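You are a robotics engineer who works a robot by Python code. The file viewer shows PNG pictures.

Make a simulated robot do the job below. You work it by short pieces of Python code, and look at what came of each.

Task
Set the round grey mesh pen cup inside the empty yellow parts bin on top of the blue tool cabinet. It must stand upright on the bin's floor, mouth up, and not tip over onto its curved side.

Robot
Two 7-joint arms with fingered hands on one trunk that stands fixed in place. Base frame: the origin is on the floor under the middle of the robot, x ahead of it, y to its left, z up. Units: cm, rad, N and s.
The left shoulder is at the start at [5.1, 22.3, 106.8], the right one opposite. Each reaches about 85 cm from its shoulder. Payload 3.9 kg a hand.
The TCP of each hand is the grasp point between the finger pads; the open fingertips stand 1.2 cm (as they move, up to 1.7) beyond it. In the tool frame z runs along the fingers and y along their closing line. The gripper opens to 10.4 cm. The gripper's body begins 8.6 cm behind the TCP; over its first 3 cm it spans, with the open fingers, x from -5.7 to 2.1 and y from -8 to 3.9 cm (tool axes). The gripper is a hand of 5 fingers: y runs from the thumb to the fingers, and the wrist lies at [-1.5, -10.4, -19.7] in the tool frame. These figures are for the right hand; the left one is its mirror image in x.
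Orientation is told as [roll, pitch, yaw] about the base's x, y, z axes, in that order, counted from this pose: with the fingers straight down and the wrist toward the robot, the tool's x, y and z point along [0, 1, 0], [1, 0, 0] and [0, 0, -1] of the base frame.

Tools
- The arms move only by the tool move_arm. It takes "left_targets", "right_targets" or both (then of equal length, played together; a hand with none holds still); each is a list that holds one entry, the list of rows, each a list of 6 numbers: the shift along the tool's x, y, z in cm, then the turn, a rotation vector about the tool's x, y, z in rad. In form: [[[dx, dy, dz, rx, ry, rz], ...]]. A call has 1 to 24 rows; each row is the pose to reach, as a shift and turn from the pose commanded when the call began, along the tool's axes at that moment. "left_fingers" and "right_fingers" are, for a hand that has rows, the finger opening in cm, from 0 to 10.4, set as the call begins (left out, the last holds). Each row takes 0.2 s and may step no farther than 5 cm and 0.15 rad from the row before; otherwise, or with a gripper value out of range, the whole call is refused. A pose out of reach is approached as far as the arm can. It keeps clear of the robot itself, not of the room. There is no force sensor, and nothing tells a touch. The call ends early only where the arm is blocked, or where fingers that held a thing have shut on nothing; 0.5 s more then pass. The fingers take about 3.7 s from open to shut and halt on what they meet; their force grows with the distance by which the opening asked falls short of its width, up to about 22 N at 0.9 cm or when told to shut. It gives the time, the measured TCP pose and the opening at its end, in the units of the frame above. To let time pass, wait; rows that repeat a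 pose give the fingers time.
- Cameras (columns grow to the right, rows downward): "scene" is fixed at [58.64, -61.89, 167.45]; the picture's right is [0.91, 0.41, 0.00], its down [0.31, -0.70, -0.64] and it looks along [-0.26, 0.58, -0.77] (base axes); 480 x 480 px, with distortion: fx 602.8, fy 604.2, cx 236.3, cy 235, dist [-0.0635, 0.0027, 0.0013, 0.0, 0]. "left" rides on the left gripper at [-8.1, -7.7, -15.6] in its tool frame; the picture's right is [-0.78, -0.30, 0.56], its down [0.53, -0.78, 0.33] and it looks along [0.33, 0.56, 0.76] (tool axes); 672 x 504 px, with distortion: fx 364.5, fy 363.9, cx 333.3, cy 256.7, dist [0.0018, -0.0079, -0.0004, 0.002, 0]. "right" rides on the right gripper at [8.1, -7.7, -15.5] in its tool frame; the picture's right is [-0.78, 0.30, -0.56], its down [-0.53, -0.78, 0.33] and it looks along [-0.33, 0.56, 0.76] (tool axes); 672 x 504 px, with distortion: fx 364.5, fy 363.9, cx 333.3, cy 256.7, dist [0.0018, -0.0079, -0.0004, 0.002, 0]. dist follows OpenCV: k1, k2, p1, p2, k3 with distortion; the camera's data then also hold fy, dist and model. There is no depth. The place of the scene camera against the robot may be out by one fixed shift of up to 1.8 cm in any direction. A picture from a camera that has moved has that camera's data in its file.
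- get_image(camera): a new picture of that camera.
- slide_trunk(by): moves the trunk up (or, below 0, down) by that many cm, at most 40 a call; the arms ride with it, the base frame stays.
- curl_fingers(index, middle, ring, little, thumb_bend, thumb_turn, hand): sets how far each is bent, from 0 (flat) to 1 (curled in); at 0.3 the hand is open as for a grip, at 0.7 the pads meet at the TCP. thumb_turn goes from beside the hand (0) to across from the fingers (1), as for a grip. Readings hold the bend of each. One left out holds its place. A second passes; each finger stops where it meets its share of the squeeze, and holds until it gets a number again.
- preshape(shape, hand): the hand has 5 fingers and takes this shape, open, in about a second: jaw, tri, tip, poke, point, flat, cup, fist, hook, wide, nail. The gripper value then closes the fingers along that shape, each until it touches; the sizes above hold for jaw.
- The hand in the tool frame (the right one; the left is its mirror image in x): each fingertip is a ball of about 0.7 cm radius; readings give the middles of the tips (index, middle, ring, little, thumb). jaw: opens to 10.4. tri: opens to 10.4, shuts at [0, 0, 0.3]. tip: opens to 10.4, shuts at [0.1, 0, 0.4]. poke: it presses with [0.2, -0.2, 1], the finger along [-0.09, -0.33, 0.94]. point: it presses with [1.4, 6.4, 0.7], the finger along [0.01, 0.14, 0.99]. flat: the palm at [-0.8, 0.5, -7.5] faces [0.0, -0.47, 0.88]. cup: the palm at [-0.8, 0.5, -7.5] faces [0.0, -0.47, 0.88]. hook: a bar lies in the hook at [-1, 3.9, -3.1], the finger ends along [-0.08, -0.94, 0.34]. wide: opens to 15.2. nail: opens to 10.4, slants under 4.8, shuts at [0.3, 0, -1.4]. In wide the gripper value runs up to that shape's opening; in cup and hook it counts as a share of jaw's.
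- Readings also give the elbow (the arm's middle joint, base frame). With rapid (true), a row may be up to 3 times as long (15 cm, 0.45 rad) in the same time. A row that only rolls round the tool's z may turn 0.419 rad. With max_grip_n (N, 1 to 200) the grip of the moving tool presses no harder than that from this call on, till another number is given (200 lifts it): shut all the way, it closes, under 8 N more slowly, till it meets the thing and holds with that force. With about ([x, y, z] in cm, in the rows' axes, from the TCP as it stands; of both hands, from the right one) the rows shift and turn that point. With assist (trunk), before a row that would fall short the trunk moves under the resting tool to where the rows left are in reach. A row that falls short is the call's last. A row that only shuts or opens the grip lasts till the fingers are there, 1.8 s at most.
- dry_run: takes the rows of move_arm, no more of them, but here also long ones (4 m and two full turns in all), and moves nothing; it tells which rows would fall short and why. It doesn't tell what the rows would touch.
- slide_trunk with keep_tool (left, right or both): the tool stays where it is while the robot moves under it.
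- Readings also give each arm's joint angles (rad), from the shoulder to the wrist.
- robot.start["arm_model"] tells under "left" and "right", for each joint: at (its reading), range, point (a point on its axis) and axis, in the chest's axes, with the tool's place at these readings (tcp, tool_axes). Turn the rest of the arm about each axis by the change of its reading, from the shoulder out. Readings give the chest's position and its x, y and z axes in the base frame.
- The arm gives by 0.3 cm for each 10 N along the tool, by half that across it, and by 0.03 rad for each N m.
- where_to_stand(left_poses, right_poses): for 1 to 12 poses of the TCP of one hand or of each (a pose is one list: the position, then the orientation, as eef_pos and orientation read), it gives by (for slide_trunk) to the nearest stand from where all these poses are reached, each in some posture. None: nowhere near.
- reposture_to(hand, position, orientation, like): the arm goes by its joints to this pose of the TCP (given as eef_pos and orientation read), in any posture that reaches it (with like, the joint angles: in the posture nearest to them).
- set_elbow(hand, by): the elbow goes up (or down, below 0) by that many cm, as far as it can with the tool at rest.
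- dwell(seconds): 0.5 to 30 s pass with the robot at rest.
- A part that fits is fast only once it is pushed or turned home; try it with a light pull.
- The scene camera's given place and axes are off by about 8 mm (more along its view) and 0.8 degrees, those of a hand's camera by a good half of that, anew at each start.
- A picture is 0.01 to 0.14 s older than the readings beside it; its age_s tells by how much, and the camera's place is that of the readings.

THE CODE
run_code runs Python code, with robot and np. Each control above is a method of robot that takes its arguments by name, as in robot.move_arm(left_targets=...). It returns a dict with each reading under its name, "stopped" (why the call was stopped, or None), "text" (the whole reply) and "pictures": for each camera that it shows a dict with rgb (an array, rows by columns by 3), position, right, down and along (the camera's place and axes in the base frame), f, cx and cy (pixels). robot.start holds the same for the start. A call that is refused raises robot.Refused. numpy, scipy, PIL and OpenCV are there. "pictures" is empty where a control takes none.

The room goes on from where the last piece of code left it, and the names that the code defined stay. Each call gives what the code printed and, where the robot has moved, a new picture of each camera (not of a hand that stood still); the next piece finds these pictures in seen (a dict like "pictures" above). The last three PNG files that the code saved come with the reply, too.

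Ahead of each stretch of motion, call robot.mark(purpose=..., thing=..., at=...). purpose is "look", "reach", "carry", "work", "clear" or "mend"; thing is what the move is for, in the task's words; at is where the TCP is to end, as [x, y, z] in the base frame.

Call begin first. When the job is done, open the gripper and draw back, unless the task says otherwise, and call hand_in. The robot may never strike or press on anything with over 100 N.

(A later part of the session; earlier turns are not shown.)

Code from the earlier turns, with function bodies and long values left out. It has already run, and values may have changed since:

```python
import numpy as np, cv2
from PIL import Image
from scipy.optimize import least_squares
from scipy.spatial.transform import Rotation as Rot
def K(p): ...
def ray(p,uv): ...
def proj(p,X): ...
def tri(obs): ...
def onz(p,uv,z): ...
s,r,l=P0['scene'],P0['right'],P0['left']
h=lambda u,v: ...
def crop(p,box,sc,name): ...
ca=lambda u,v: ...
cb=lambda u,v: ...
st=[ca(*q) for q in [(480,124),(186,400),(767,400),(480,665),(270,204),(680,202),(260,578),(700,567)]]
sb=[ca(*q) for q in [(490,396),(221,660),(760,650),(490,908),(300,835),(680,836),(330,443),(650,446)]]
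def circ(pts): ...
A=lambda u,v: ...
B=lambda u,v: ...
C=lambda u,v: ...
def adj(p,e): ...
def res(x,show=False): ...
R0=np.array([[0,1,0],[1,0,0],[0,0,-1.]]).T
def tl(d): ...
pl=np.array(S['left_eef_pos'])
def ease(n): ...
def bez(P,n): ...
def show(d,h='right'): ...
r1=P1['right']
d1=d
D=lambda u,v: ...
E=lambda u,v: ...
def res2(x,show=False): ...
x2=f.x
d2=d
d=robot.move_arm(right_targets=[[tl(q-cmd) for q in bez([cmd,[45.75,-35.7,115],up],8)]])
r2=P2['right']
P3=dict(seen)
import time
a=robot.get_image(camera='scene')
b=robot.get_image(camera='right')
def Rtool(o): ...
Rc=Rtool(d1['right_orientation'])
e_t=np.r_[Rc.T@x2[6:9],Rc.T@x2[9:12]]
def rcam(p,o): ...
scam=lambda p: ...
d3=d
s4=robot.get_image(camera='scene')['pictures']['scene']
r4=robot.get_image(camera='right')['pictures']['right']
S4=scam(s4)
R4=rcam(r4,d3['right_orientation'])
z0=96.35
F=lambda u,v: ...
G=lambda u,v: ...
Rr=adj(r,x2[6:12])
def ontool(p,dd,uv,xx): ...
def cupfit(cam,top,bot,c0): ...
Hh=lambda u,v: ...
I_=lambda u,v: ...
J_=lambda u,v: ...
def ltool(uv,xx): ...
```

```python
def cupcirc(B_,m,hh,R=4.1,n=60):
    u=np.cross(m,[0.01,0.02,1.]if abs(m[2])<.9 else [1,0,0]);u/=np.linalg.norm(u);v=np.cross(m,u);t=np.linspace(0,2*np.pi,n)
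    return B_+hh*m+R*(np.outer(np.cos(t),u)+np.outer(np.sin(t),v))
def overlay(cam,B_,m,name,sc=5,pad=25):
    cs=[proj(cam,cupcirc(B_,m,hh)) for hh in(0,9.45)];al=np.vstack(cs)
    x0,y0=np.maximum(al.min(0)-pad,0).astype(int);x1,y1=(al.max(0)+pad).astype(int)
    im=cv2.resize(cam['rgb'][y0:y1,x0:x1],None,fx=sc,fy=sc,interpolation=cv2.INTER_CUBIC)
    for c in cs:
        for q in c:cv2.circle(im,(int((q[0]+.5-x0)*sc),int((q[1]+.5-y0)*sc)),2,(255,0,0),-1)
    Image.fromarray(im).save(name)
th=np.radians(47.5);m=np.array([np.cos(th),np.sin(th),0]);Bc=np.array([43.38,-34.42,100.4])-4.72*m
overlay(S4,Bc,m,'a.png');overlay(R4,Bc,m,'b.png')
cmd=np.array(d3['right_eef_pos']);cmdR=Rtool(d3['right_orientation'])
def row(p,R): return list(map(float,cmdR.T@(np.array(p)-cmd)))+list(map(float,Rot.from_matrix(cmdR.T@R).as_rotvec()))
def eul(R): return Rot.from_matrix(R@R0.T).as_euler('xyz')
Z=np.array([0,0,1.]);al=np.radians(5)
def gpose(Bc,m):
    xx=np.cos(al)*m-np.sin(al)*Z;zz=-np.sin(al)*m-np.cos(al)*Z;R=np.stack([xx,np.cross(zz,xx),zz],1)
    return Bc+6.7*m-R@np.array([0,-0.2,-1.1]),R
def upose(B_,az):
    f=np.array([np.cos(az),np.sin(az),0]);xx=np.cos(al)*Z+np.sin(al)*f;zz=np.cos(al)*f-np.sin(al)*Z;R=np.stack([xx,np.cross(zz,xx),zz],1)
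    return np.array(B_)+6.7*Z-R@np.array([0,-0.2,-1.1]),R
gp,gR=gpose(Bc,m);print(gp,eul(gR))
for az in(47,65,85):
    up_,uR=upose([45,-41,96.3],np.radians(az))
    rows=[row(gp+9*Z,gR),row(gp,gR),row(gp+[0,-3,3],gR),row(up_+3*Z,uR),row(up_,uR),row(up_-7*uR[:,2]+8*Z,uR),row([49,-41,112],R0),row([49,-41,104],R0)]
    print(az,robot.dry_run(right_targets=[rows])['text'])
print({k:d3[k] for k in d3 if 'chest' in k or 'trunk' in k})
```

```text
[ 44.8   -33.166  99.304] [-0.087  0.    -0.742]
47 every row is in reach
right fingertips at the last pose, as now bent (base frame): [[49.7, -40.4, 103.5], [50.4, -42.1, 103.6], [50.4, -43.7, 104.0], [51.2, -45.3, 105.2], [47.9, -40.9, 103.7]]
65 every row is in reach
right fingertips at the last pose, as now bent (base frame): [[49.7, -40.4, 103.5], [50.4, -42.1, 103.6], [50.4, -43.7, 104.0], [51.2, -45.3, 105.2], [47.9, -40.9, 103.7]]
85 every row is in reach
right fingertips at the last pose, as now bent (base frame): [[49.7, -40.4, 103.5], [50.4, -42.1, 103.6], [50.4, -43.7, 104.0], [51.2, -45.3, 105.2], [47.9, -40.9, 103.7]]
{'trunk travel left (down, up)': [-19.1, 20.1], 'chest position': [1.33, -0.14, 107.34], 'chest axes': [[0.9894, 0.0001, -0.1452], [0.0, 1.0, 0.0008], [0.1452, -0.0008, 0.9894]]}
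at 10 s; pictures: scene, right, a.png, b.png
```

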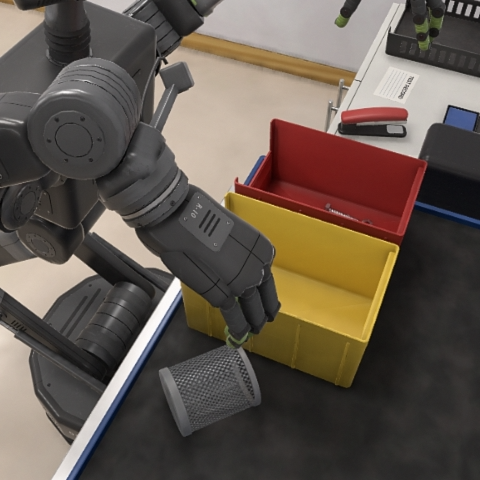

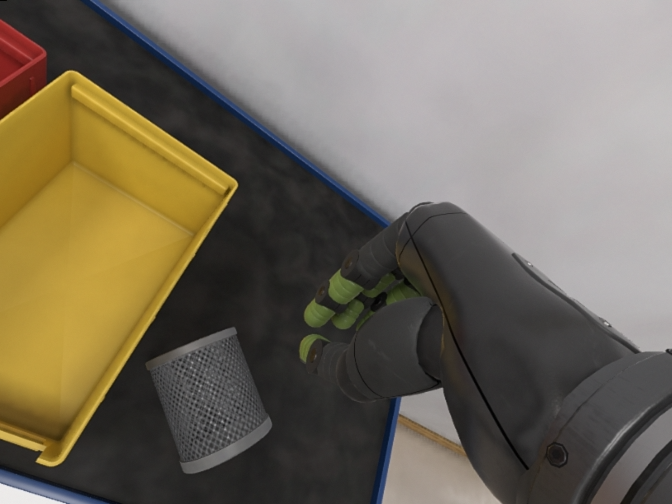

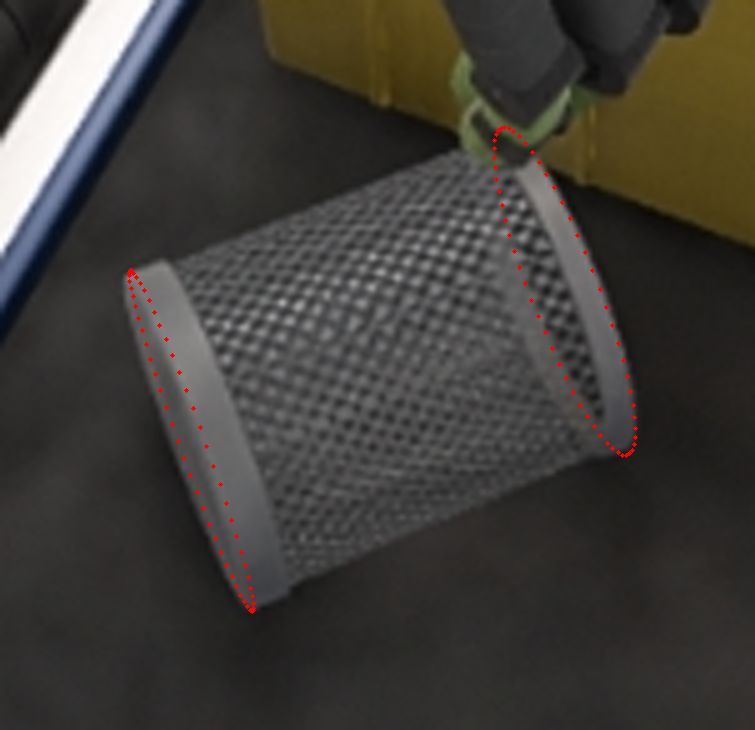

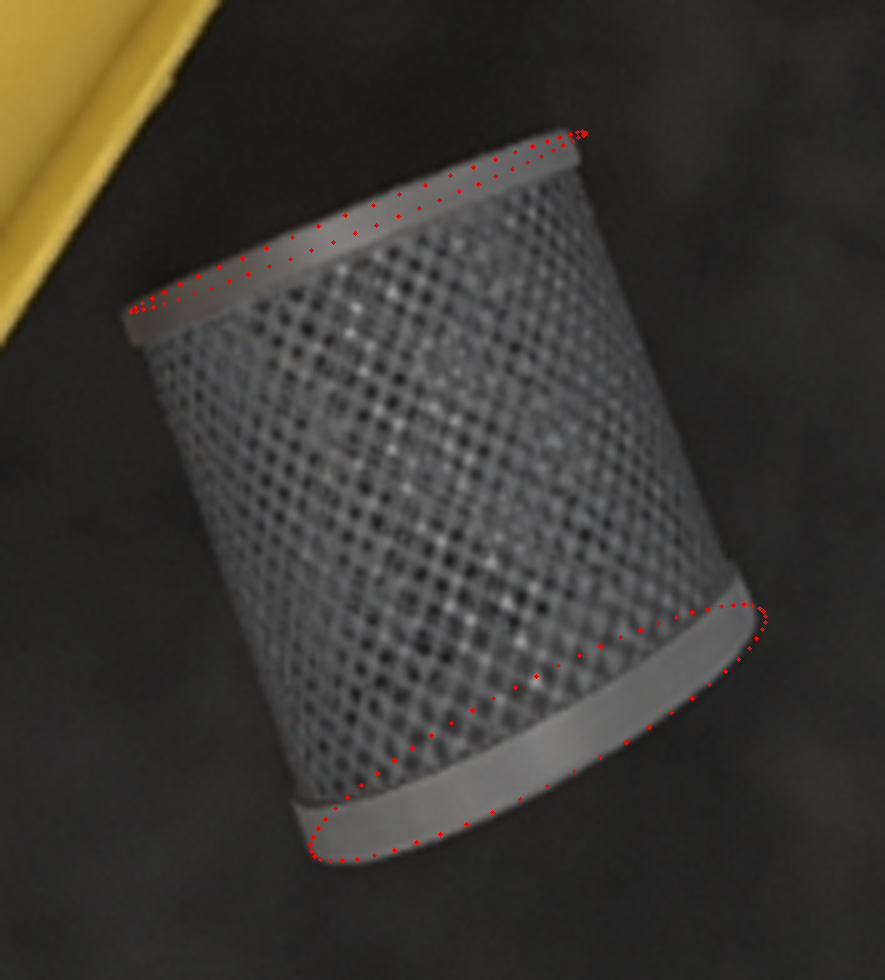

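```python
from scipy.spatial.transform import Slerp
def go(ctrl,R1,n,**kw):
    global cmd,cmdR
    ps=bez([cmd]+list(ctrl),n);Rs=Slerp([0,1],Rot.from_matrix([cmdR,R1]))(ease(n)).as_matrix()
    d=robot.move_arm(right_targets=[[row(p,R) for p,R in zip(ps,Rs)]],**kw)
    if d['stopped']: cmd=np.array(d['right_eef_pos']);cmdR=Rtool(d['right_orientation'])
    else: cmd=np.array(ps[-1]);cmdR=R1
    show(d);return d
Bc=Bc+np.array([-0.08,0.08,-0.12]);gp,gR=gpose(Bc,m)
robot.mark(purpose='mend',thing='round grey mesh pen cup',at=list(map(float,gp)))
d=go([gp+[0,0,8.5]],gR,16,right_fingers=10.4);print(cmd,eul(cmdR))
```

```text
stopped None t 14.0
eef_pos [44.77, -33.03, 107.66]
orientation [-0.088, 0.003, -0.745]
gripper_width 9.7
bend [0.3, 0.3, 0.3, 0.32, 0.35, 0.97]
fingertips [[0.57, 5.83, 0.29], [-1.1, 5.91, 0.41], [-2.83, 6.01, -0.02], [-4.25, 5.47, -1.76], [0.04, -5.9, 0.11]]
joint angles [-0.129, 2.365, 0.611, 1.969, -1.445, 1.478, -1.648]
elbow [13.04, -44.43, 129.66]
[ 44.72  -33.086 107.684] [-0.087  0.    -0.742]
at 14 s; pictures: scene, right
```

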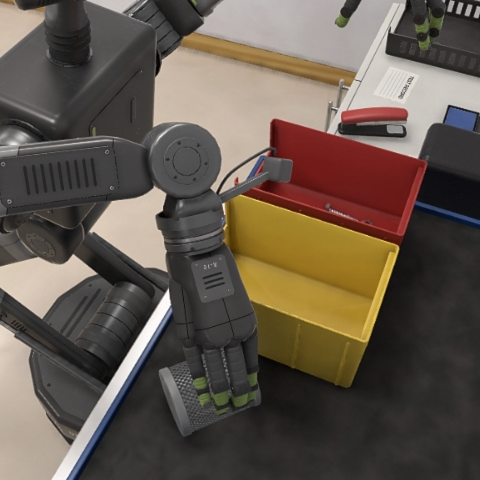

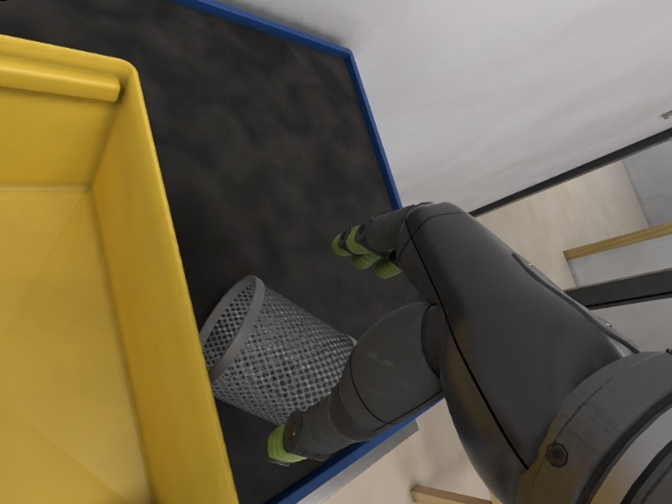

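```python
d5=d;r5=seen['right'];R5=rcam(r5,d['right_orientation'])
overlay(R5,Bc,m,'a.png')
print(onz(R5,(134,66),108.48),onz(R5,(238,500),108.48),R5['position'])
```

```text
[ 58.267 -26.062 108.48 ] [ 39.545 -26.158 108.48 ] [ 45.505 -20.703 123.463]
at 14 s; pictures: a.png
```

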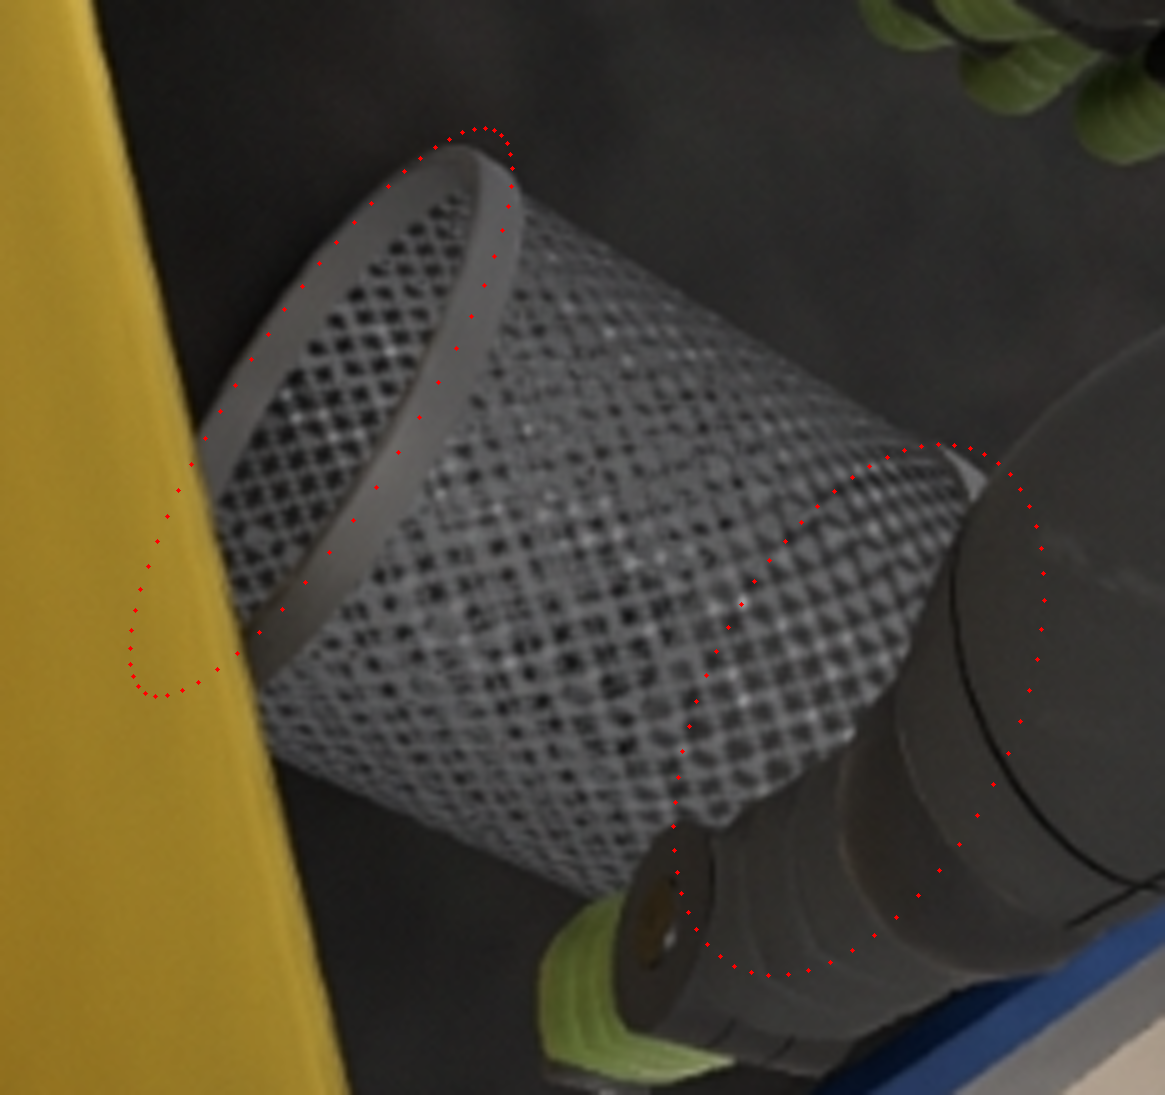

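```python
Bc=Bc-0.2*gR[:,1];gp,gR=gpose(Bc,m)
robot.mark(purpose='mend',thing='round grey mesh pen cup',at=list(map(float,gp)))
d=go([gp],gR,8)
if not d['stopped']:
    d=robot.move_arm(right_targets=[[[0]*6]],right_fingers=6.4,max_grip_n=12);show(d)
```

```text
stopped None t 16.8
eef_pos [44.57, -32.81, 99.18]
orientation [-0.085, 0.003, -0.742]
gripper_width 9.7
bend [0.3, 0.3, 0.3, 0.31, 0.35, 0.97]
fingertips [[0.57, 5.83, 0.29], [-1.1, 5.91, 0.41], [-2.83, 6.01, -0.02], [-4.25, 5.64, -1.85], [0.04, -5.9, 0.11]]
joint angles [-0.236, 2.339, 0.522, 2.128, -1.609, 1.351, -1.443]
elbow [15.44, -45.27, 128.02]
stopped None t 18.5
eef_pos [44.58, -32.82, 99.21]
orientation [-0.085, 0.003, -0.742]
gripper_width 7.25
bend [0.4, 0.41, 0.41, 0.42, 0.45, 0.99]
fingertips [[0.64, 4.59, 0.43], [-1.14, 4.43, 0.4], [-2.79, 4.58, -0.03], [-4.3, 4.62, -1.43], [0.11, -3.96, 0.18]]
joint angles [-0.236, 2.339, 0.522, 2.126, -1.609, 1.351, -1.443]
elbow [15.49, -45.19, 128.21]
at 18 s; pictures: scene, right
```

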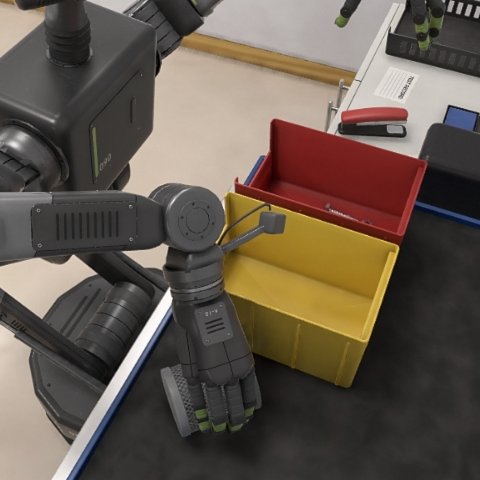

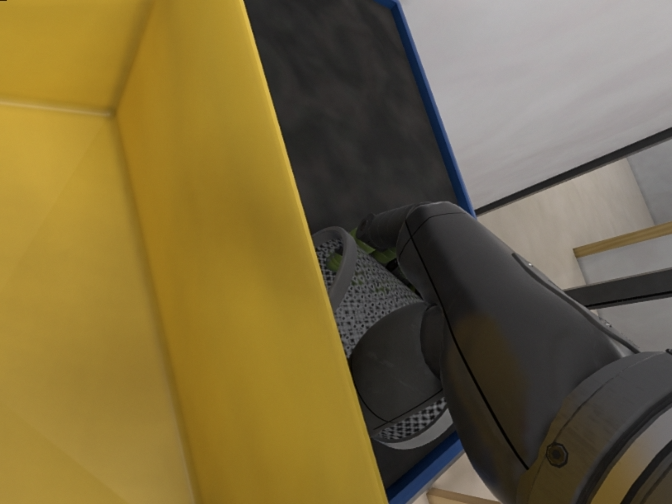

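```python
d6=d;r6=seen['right']
stand=np.array([44.5,-41,96.3]);up_,uR=upose(stand,np.radians(60))
robot.mark(purpose='mend',thing='round grey mesh pen cup',at=list(map(float,up_)))
d=go([gp+[0,-0.5,2.5],gp+[0.5,-5.5,2.8]],gR,7)
r7=d['pictures']['right'];d7=d
Image.fromarray(cv2.resize(np.hstack([r6['rgb'][190:490,240:490],r7['rgb'][190:490,240:490]]),None,fx=3,fy=3,interpolation=cv2.INTER_CUBIC)).save('a.png')
```

```text
stopped None t 20.2
eef_pos [45.07, -38.43, 101.93]
orientation [-0.086, -0.002, -0.739]
gripper_width 7.25
bend [0.4, 0.41, 0.41, 0.42, 0.45, 0.99]
fingertips [[0.65, 4.37, 0.36], [-1.14, 4.43, 0.4], [-2.79, 4.58, -0.03], [-4.27, 4.47, -1.25], [-0.03, -3.98, 0.27]]
joint angles [-0.134, 2.213, 0.466, 2.035, -1.632, 1.398, -1.658]
elbow [12.16, -48.09, 125.78]
Traceback (most recent call last):
  File "code18", line 6, in <module>
    r7=d['pictures']['right'];d7=d
       ~~~~~~~~~~~~~^^^^^^^^^
KeyError: 'right'
at 20 s; pictures: scene, right
```

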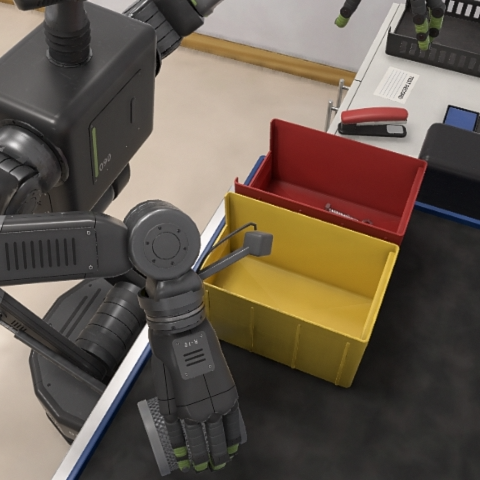

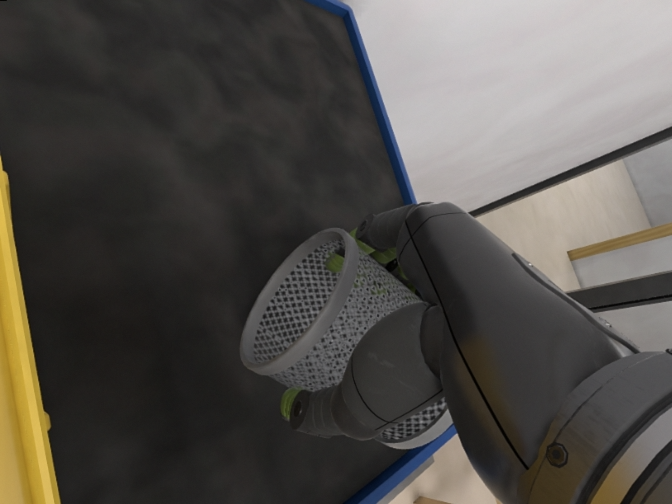

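```python
r7=seen['right'];s7=seen['scene'];d7=d
Image.fromarray(cv2.resize(np.hstack([r6['rgb'][190:490,230:480],r7['rgb'][190:490,230:480]]),None,fx=3,fy=3,interpolation=cv2.INTER_CUBIC)).save('a.png')
crop(r7,(230,210,470,460),5,'b.png')
```

```text
at 20 s; pictures: a.png, b.png
```

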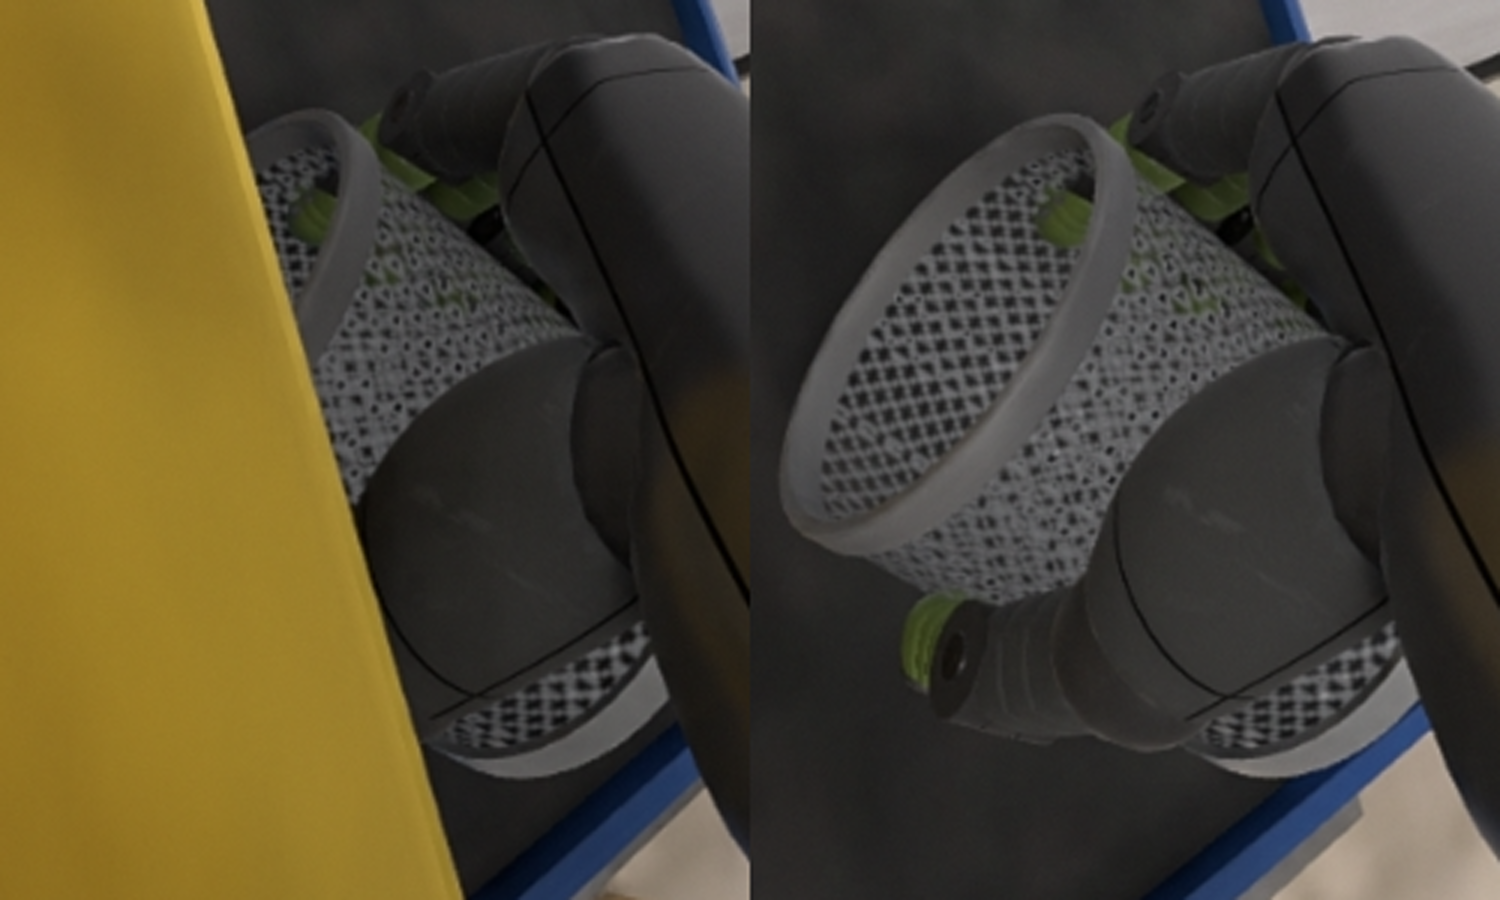

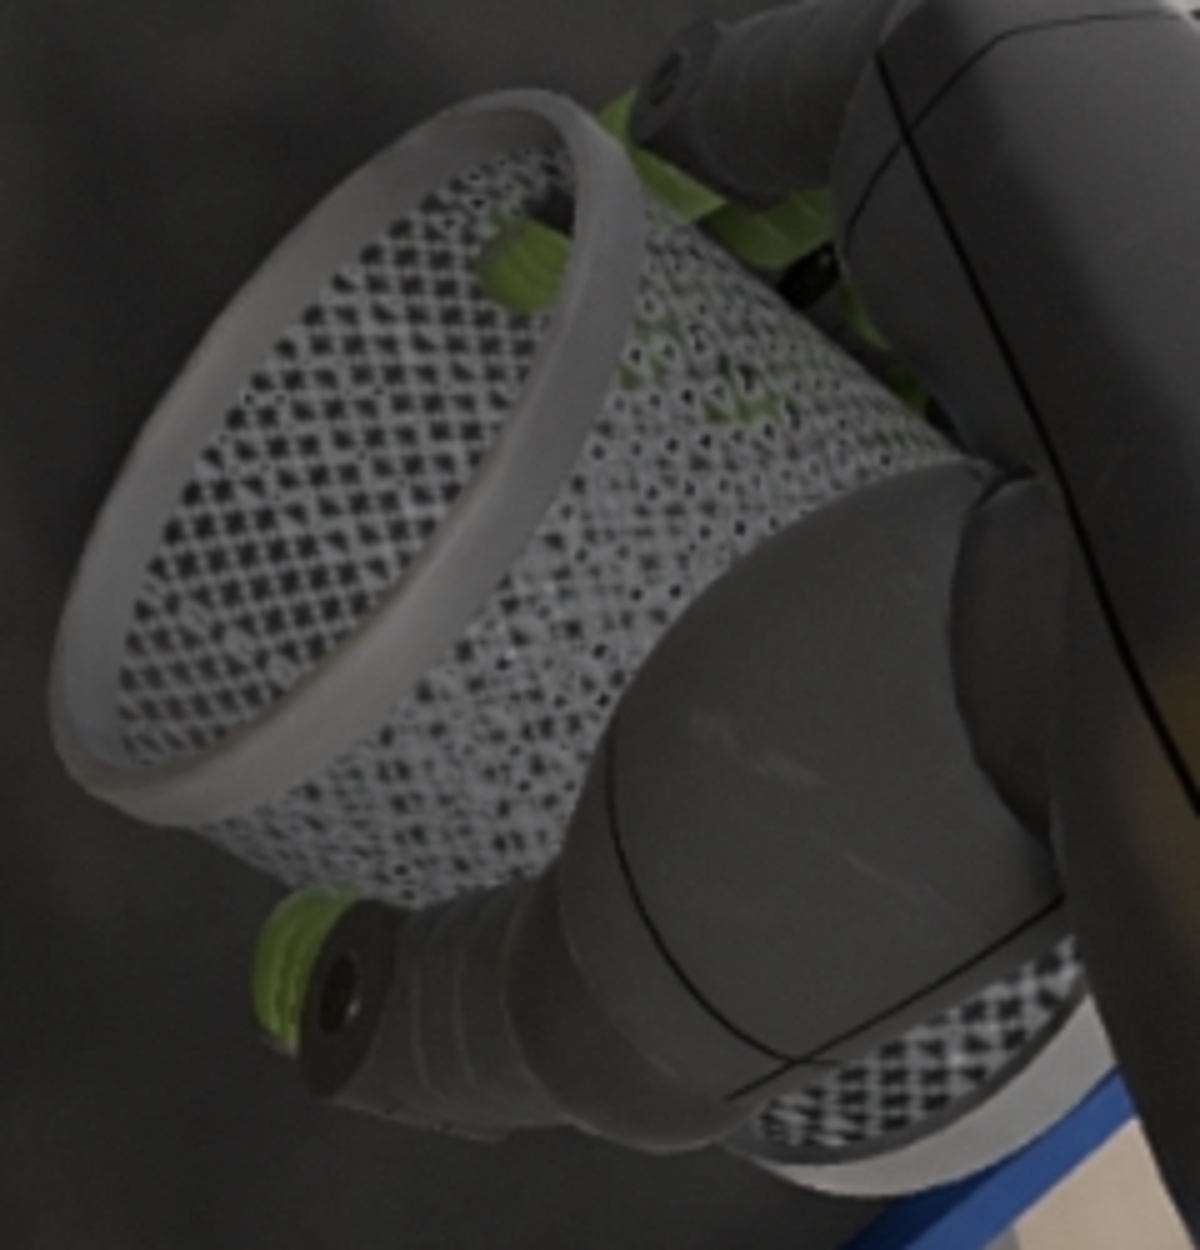

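```python
def toolcam(p,dd):
    c=rcam(p,dd['right_orientation']);R=Rtool(dd['right_orientation']);q=dict(c)
    q['position']=R.T@(c['position']-np.array(dd['right_eef_pos']))
    for k in('right','down','along'):q[k]=R.T@c[k]
    return q
def segd(P,q):
    a=P[:-1];b=P[1:];t=np.clip(((q-a)*(b-a)).sum(1)/((b-a)**2).sum(1),0,1);return np.linalg.norm(a+t[:,None]*(b-a)-q,axis=1).min()
def fitcup(sets,B0,m0):
    def un(v): return B0+v[:3],Rot.from_rotvec(v[3:6]).apply(m0)
    def rs(v):
        B_,m_=un(v);out=[v[3:6]@m0*100]
        for cam,pts,hh,R in sets:
            P=proj(cam,cupcirc(B_,m_,hh,R,200));out+=[segd(P,np.array(q)) for q in pts]
        return out
    f=least_squares(rs,np.zeros(6));return un(f.x)+(np.sqrt(np.mean(np.square(f.fun))),)
Kk=lambda L:[(230+(u+.5)/5-.5,210+(v+.5)/5-.5) for u,v in L]
T7=toolcam(r7,d7)
Bt0=gR.T@(Bc-gp);mt0=gR.T@m
Bt,mt,e=fitcup([(T7,Kk([(520,89),(400,137),(250,277),(130,455),(60,630),(52,720),(80,783)]),9.42,4.05),
 (T7,Kk([(577,200),(545,340),(450,520),(330,662),(200,757)]),9.45,3.85),
 (T7,Kk([(880,1196),(1000,1160),(1110,1068)]),0.03,4.05),(T7,Kk([(830,1163),(960,1120),(1080,1000)]),0.85,4.03)],Bt0,mt0)
print(Bt0,mt0);print(Bt,mt,e)
overlay(T7,Bt,mt,'a.png',4)
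Rn=Rtool(d7['right_orientation']);overlay(scam(s7),np.array(d7['right_eef_pos'])+Rn@Bt,Rn@mt,'b.png',6)
```

```text
[-6.675 -0.2   -0.516] [ 0.996  0.    -0.087]
[-6.54  -0.049 -0.063] [ 0.995  0.022 -0.098] 0.4650929508788954
at 20 s; pictures: a.png, b.png
```

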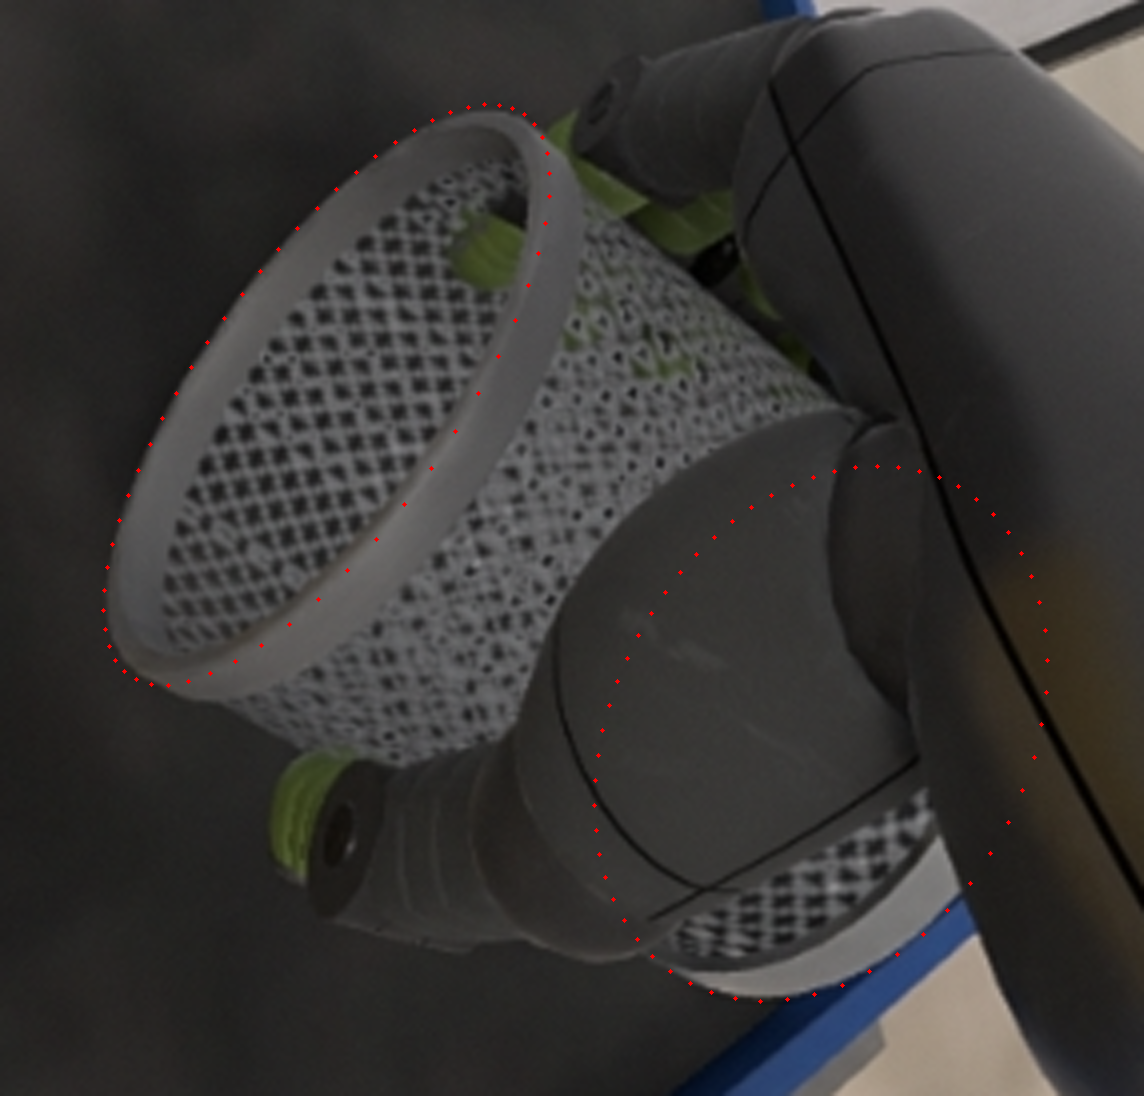

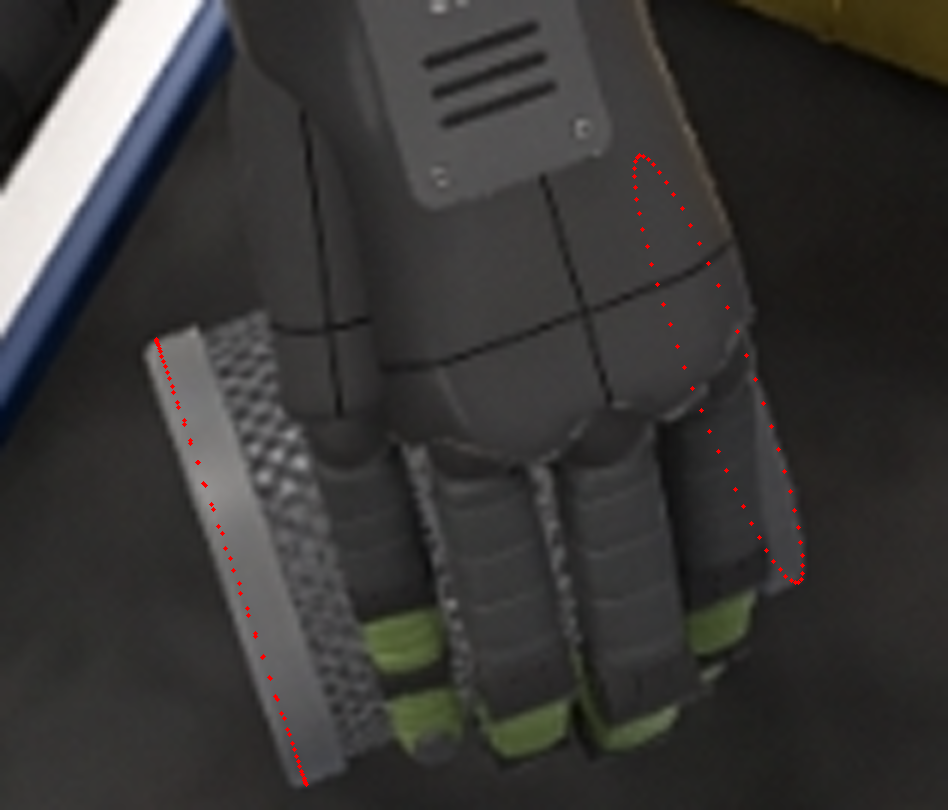

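```python
def align(R,mt):
    v=R@mt;ax=np.cross(v,Z);return Rot.from_rotvec(ax/np.linalg.norm(ax)*np.arccos(np.clip(v@Z,-1,1))).as_matrix()@R
uR=align(upose(stand,np.radians(62))[1],mt)
ct=Bt+4.75*mt;c0=cmd+cmdR@ct;c1=np.array([45,-41,97.4+4.75])
n=18;us=ease(n);Rs=Slerp([0,1],Rot.from_matrix([cmdR,uR]))(us).as_matrix()
ps=[c0+(c1-c0)*u+Z*1.6*np.sin(np.pi*u)-R@ct for u,R in zip(us,Rs)]
print([round(cupcirc(p+R@Bt,R@mt,0)[:,2].min(),1) for p,R in zip(ps,Rs)])
print('wrist',ps[-1]+uR@[-1.5,-10.4,-19.7],ps[-1]+uR@[-1.5,-13.7,-24.1])
rows=[row(p,R) for p,R in zip(ps,Rs)]
t=robot.dry_run(right_targets=[rows])['text'];print(t)
if t.startswith('every row'):
    robot.mark(purpose='mend',thing='round grey mesh pen cup',at=list(map(float,ps[-1]-1.4*Z)))
    d=robot.move_arm(right_targets=[rows]);show(d)
    if d['stopped']: cmd=np.array(d['right_eef_pos']);cmdR=Rtool(d['right_orientation'])
    else: cmd=ps[-1];cmdR=uR
    print(cmd,eul(cmdR))
```

```text
[np.float64(98.5), np.float64(98.4), np.float64(98.3), np.float64(98.2), np.float64(98.1), np.float64(98.0), np.float64(97.9), np.float64(97.8), np.float64(97.7), np.float64(97.6), np.float64(97.6), np.float64(97.5), np.float64(97.4), np.float64(97.4), np.float64(97.4), np.float64(97.4), np.float64(97.4), np.float64(97.4)]
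wrist [ 26.789 -52.893 104.112] [ 21.812 -55.207 104.472]
every row is in reach
right fingertips at the last pose, as now bent (base frame): [[49.4, -42.0, 104.6], [49.4, -42.2, 102.9], [49.2, -42.8, 101.3], [48.5, -44.0, 99.9], [41.9, -38.2, 103.8]]
stopped None t 24.1
eef_pos [45.16, -40.32, 104.04]
orientation [1.469, -0.024, -0.492]
gripper_width 7.25
bend [0.4, 0.41, 0.41, 0.42, 0.44, 1.0]
fingertips [[0.65, 4.37, 0.36], [-1.14, 4.43, 0.4], [-2.79, 4.58, -0.03], [-4.32, 4.65, -1.26], [-0.03, -3.98, 0.27]]
joint angles [0.213, 0.665, 0.794, 2.005, -1.574, 1.187, -2.182]
elbow [8.27, -43.96, 82.27]
[ 45.249 -40.337 103.902] [ 1.473 -0.022 -0.489]
at 24 s; pictures: scene, right
```

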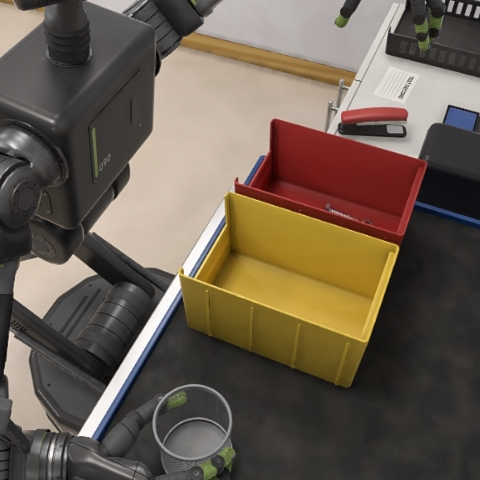

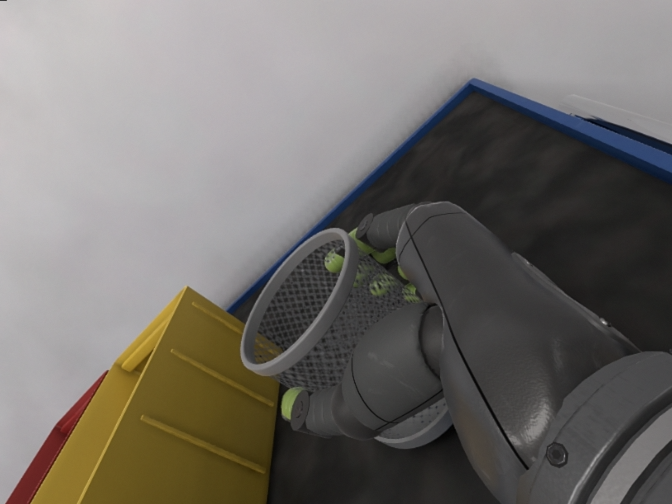

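```python
r8=seen['right'];s8=seen['scene'];d8=d
Image.fromarray(cv2.resize(np.hstack([r7['rgb'][190:490,230:480],r8['rgb'][190:490,230:480]]),None,fx=3,fy=3,interpolation=cv2.INTER_CUBIC)).save('a.png')
crop(r8,(110,270,310,504),5,'b.png');crop(s8,(140,250,380,480),5,'c.png')
```

```text
at 24 s; pictures: a.png, b.png, c.png
```

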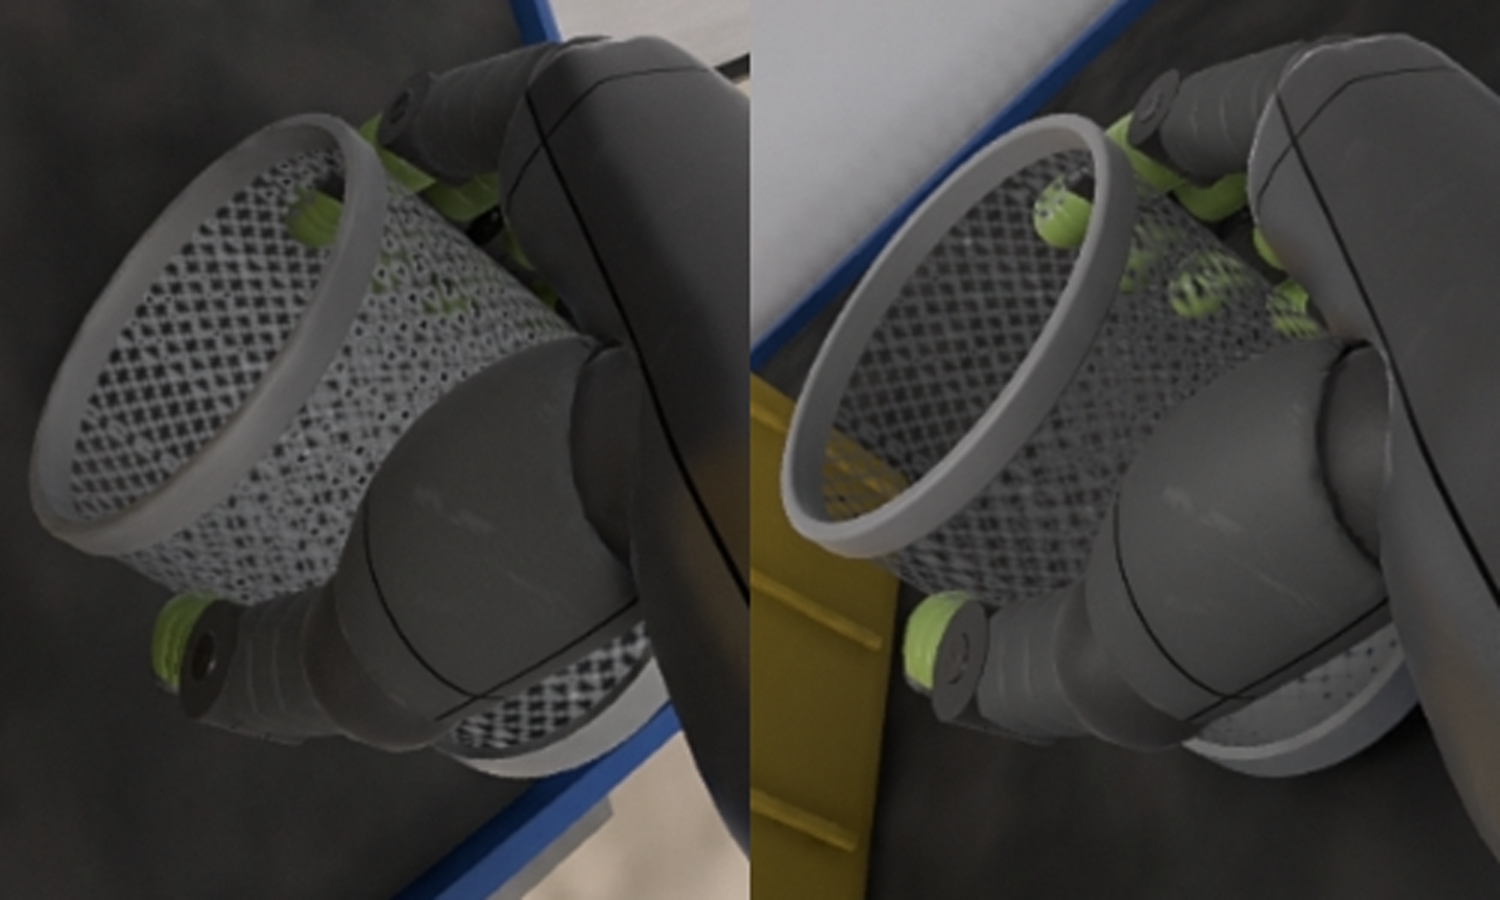

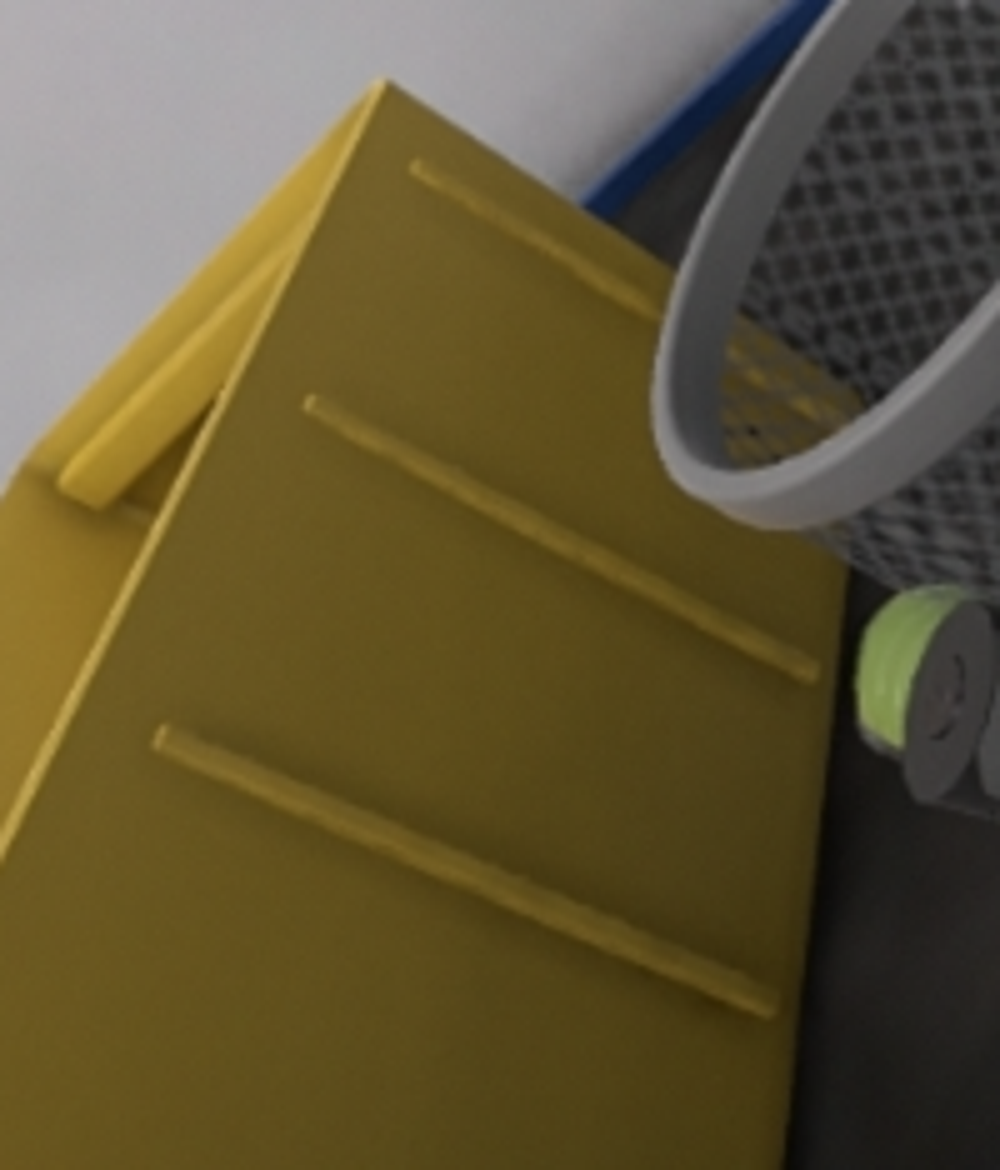

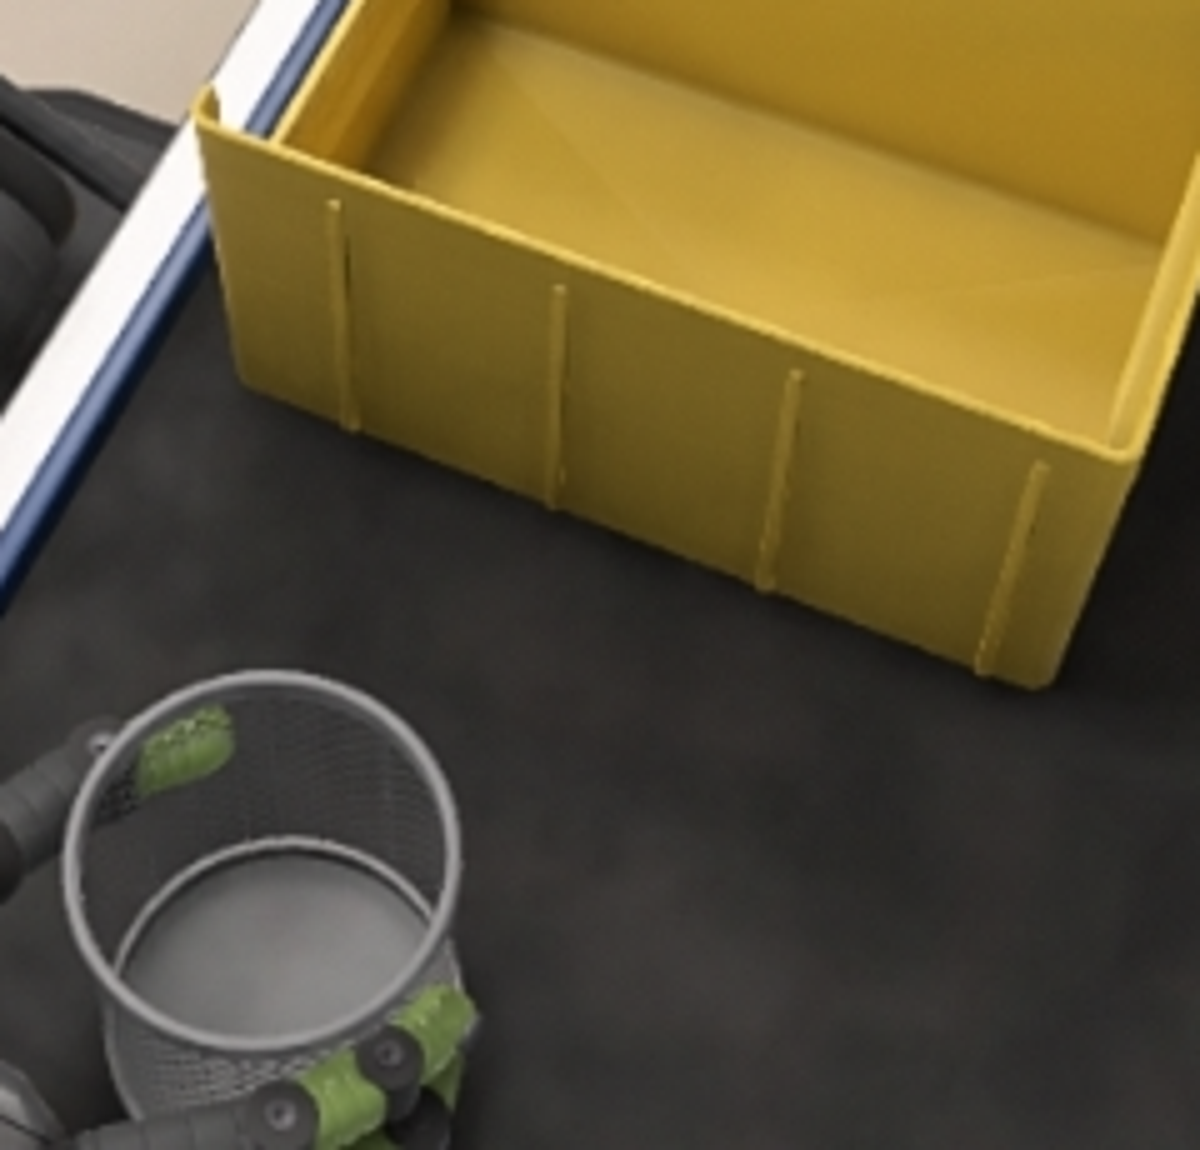

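```python
R8=rcam(r8,d8['right_orientation']);S8=scam(s8)
L_=lambda u,v:(110+(u+.5)/5-.5,270+(v+.5)/5-.5)
M_=lambda u,v:(140+(u+.5)/5-.5,250+(v+.5)/5-.5)
for n_,a_,b_ in[('rib2 top',(160,737),(559,288)),('rib3 top',(311,402),(796,374)),('rib4 top',(415,166),(1040,466)),('rib2 bot',(775,1008),(551,510)),('rib3 bot',(818,674),(763,592)),('corner',(386,80),(1136,458))]:
    print(n_,tri([(R8,L_(*a_)),(S8,M_(*b_))]))
print('corner hand only',tri([(R8,L_(386,80)),(R4,h(474,368)),(R5,(134,66))]))
for q in[(785,1160),(810,920),(848,590)]:
    o,dv=ray(R8,L_(*q));print('foot',o+dv*(-25.85-o[1])/dv[1])
print(cupfit(S8,[M_(*q) for q in[(265,677),(71,865),(453,860),(260,1042),(130,728),(400,735),(125,990),(395,993)]],[M_(*q) for q in[(290,843),(170,885),(400,880),(125,955),(110,1040),(135,1110)]],[45,-41,97.4]))
Rn=Rtool(d8['right_orientation']);print(np.array(d8['right_eef_pos'])+Rn@Bt,Rn@mt)
print('start cup',cupfit(scam(s),st,sb,[45,-36,96.4]))
```

```text
rib2 top (array([ 45.221, -26.308, 107.174]), [0.07, 0.07])
rib3 top (array([ 51.027, -26.248, 107.136]), [0.06, 0.06])
rib4 top (array([ 56.782, -26.232, 107.119]), [0.01, 0.01])
rib2 bot (array([ 45.196, -26.375,  97.014]), [0.02, 0.02])
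rib3 bot (array([ 51.005, -26.31 ,  96.916]), [0.03, 0.03])
corner (array([ 58.712, -25.877, 108.203]), [0.01, 0.01])
corner hand only (array([ 58.527, -26.149, 108.278]), [0.08, 0.14, 0.07])
foot [ 43.498 -25.85   96.167]
foot [ 47.03  -25.85   96.192]
foot [ 53.401 -25.85   96.162]
(array([ 44.767, -41.071,  97.118,  -0.004,   0.002]), np.float64(0.05537972186490694))
[ 44.911 -41.011  97.541] [-0.     0.004  1.   ]
start cup (array([ 45.716, -36.417,  96.702,   0.001,   0.001]), np.float64(0.04789572825309228))
at 24 s; pictures: none, as the robot has not moved
```

```python
dn=cmd-1.3*Z
robot.mark(purpose='mend',thing='round grey mesh pen cup',at=list(map(float,dn)))
d=go([dn],cmdR,4)
if not d['stopped']:
    d=robot.move_arm(right_targets=[[[0]*6]],right_fingers=10.4);show(d)
```

```text
stopped None t 25.2
eef_pos [45.3, -40.34, 102.64]
orientation [1.47, -0.021, -0.489]
gripper_width 7.25
bend [0.4, 0.41, 0.41, 0.42, 0.44, 0.99]
fingertips [[0.65, 4.37, 0.36], [-1.14, 4.43, 0.4], [-2.79, 4.58, -0.03], [-4.32, 4.65, -1.26], [-0.03, -3.98, 0.27]]
joint angles [0.195, 0.637, 0.794, 2.002, -1.573, 1.182, -2.218]
elbow [7.79, -42.87, 81.5]
stopped None t 26.7
eef_pos [45.3, -40.34, 102.65]
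orientation [1.469, -0.022, -0.492]
gripper_width 9.91
bend [0.32, 0.3, 0.3, 0.32, 0.14, 0.97]
fingertips [[0.64, 5.45, 0.44], [-1.17, 5.87, 0.35], [-2.79, 6.0, -0.05], [-4.26, 5.59, -1.76], [0.08, -6.02, 0.09]]
joint angles [0.195, 0.639, 0.792, 2.002, -1.574, 1.182, -2.217]
elbow [7.68, -42.92, 81.35]
at 27 s; pictures: scene, right
```

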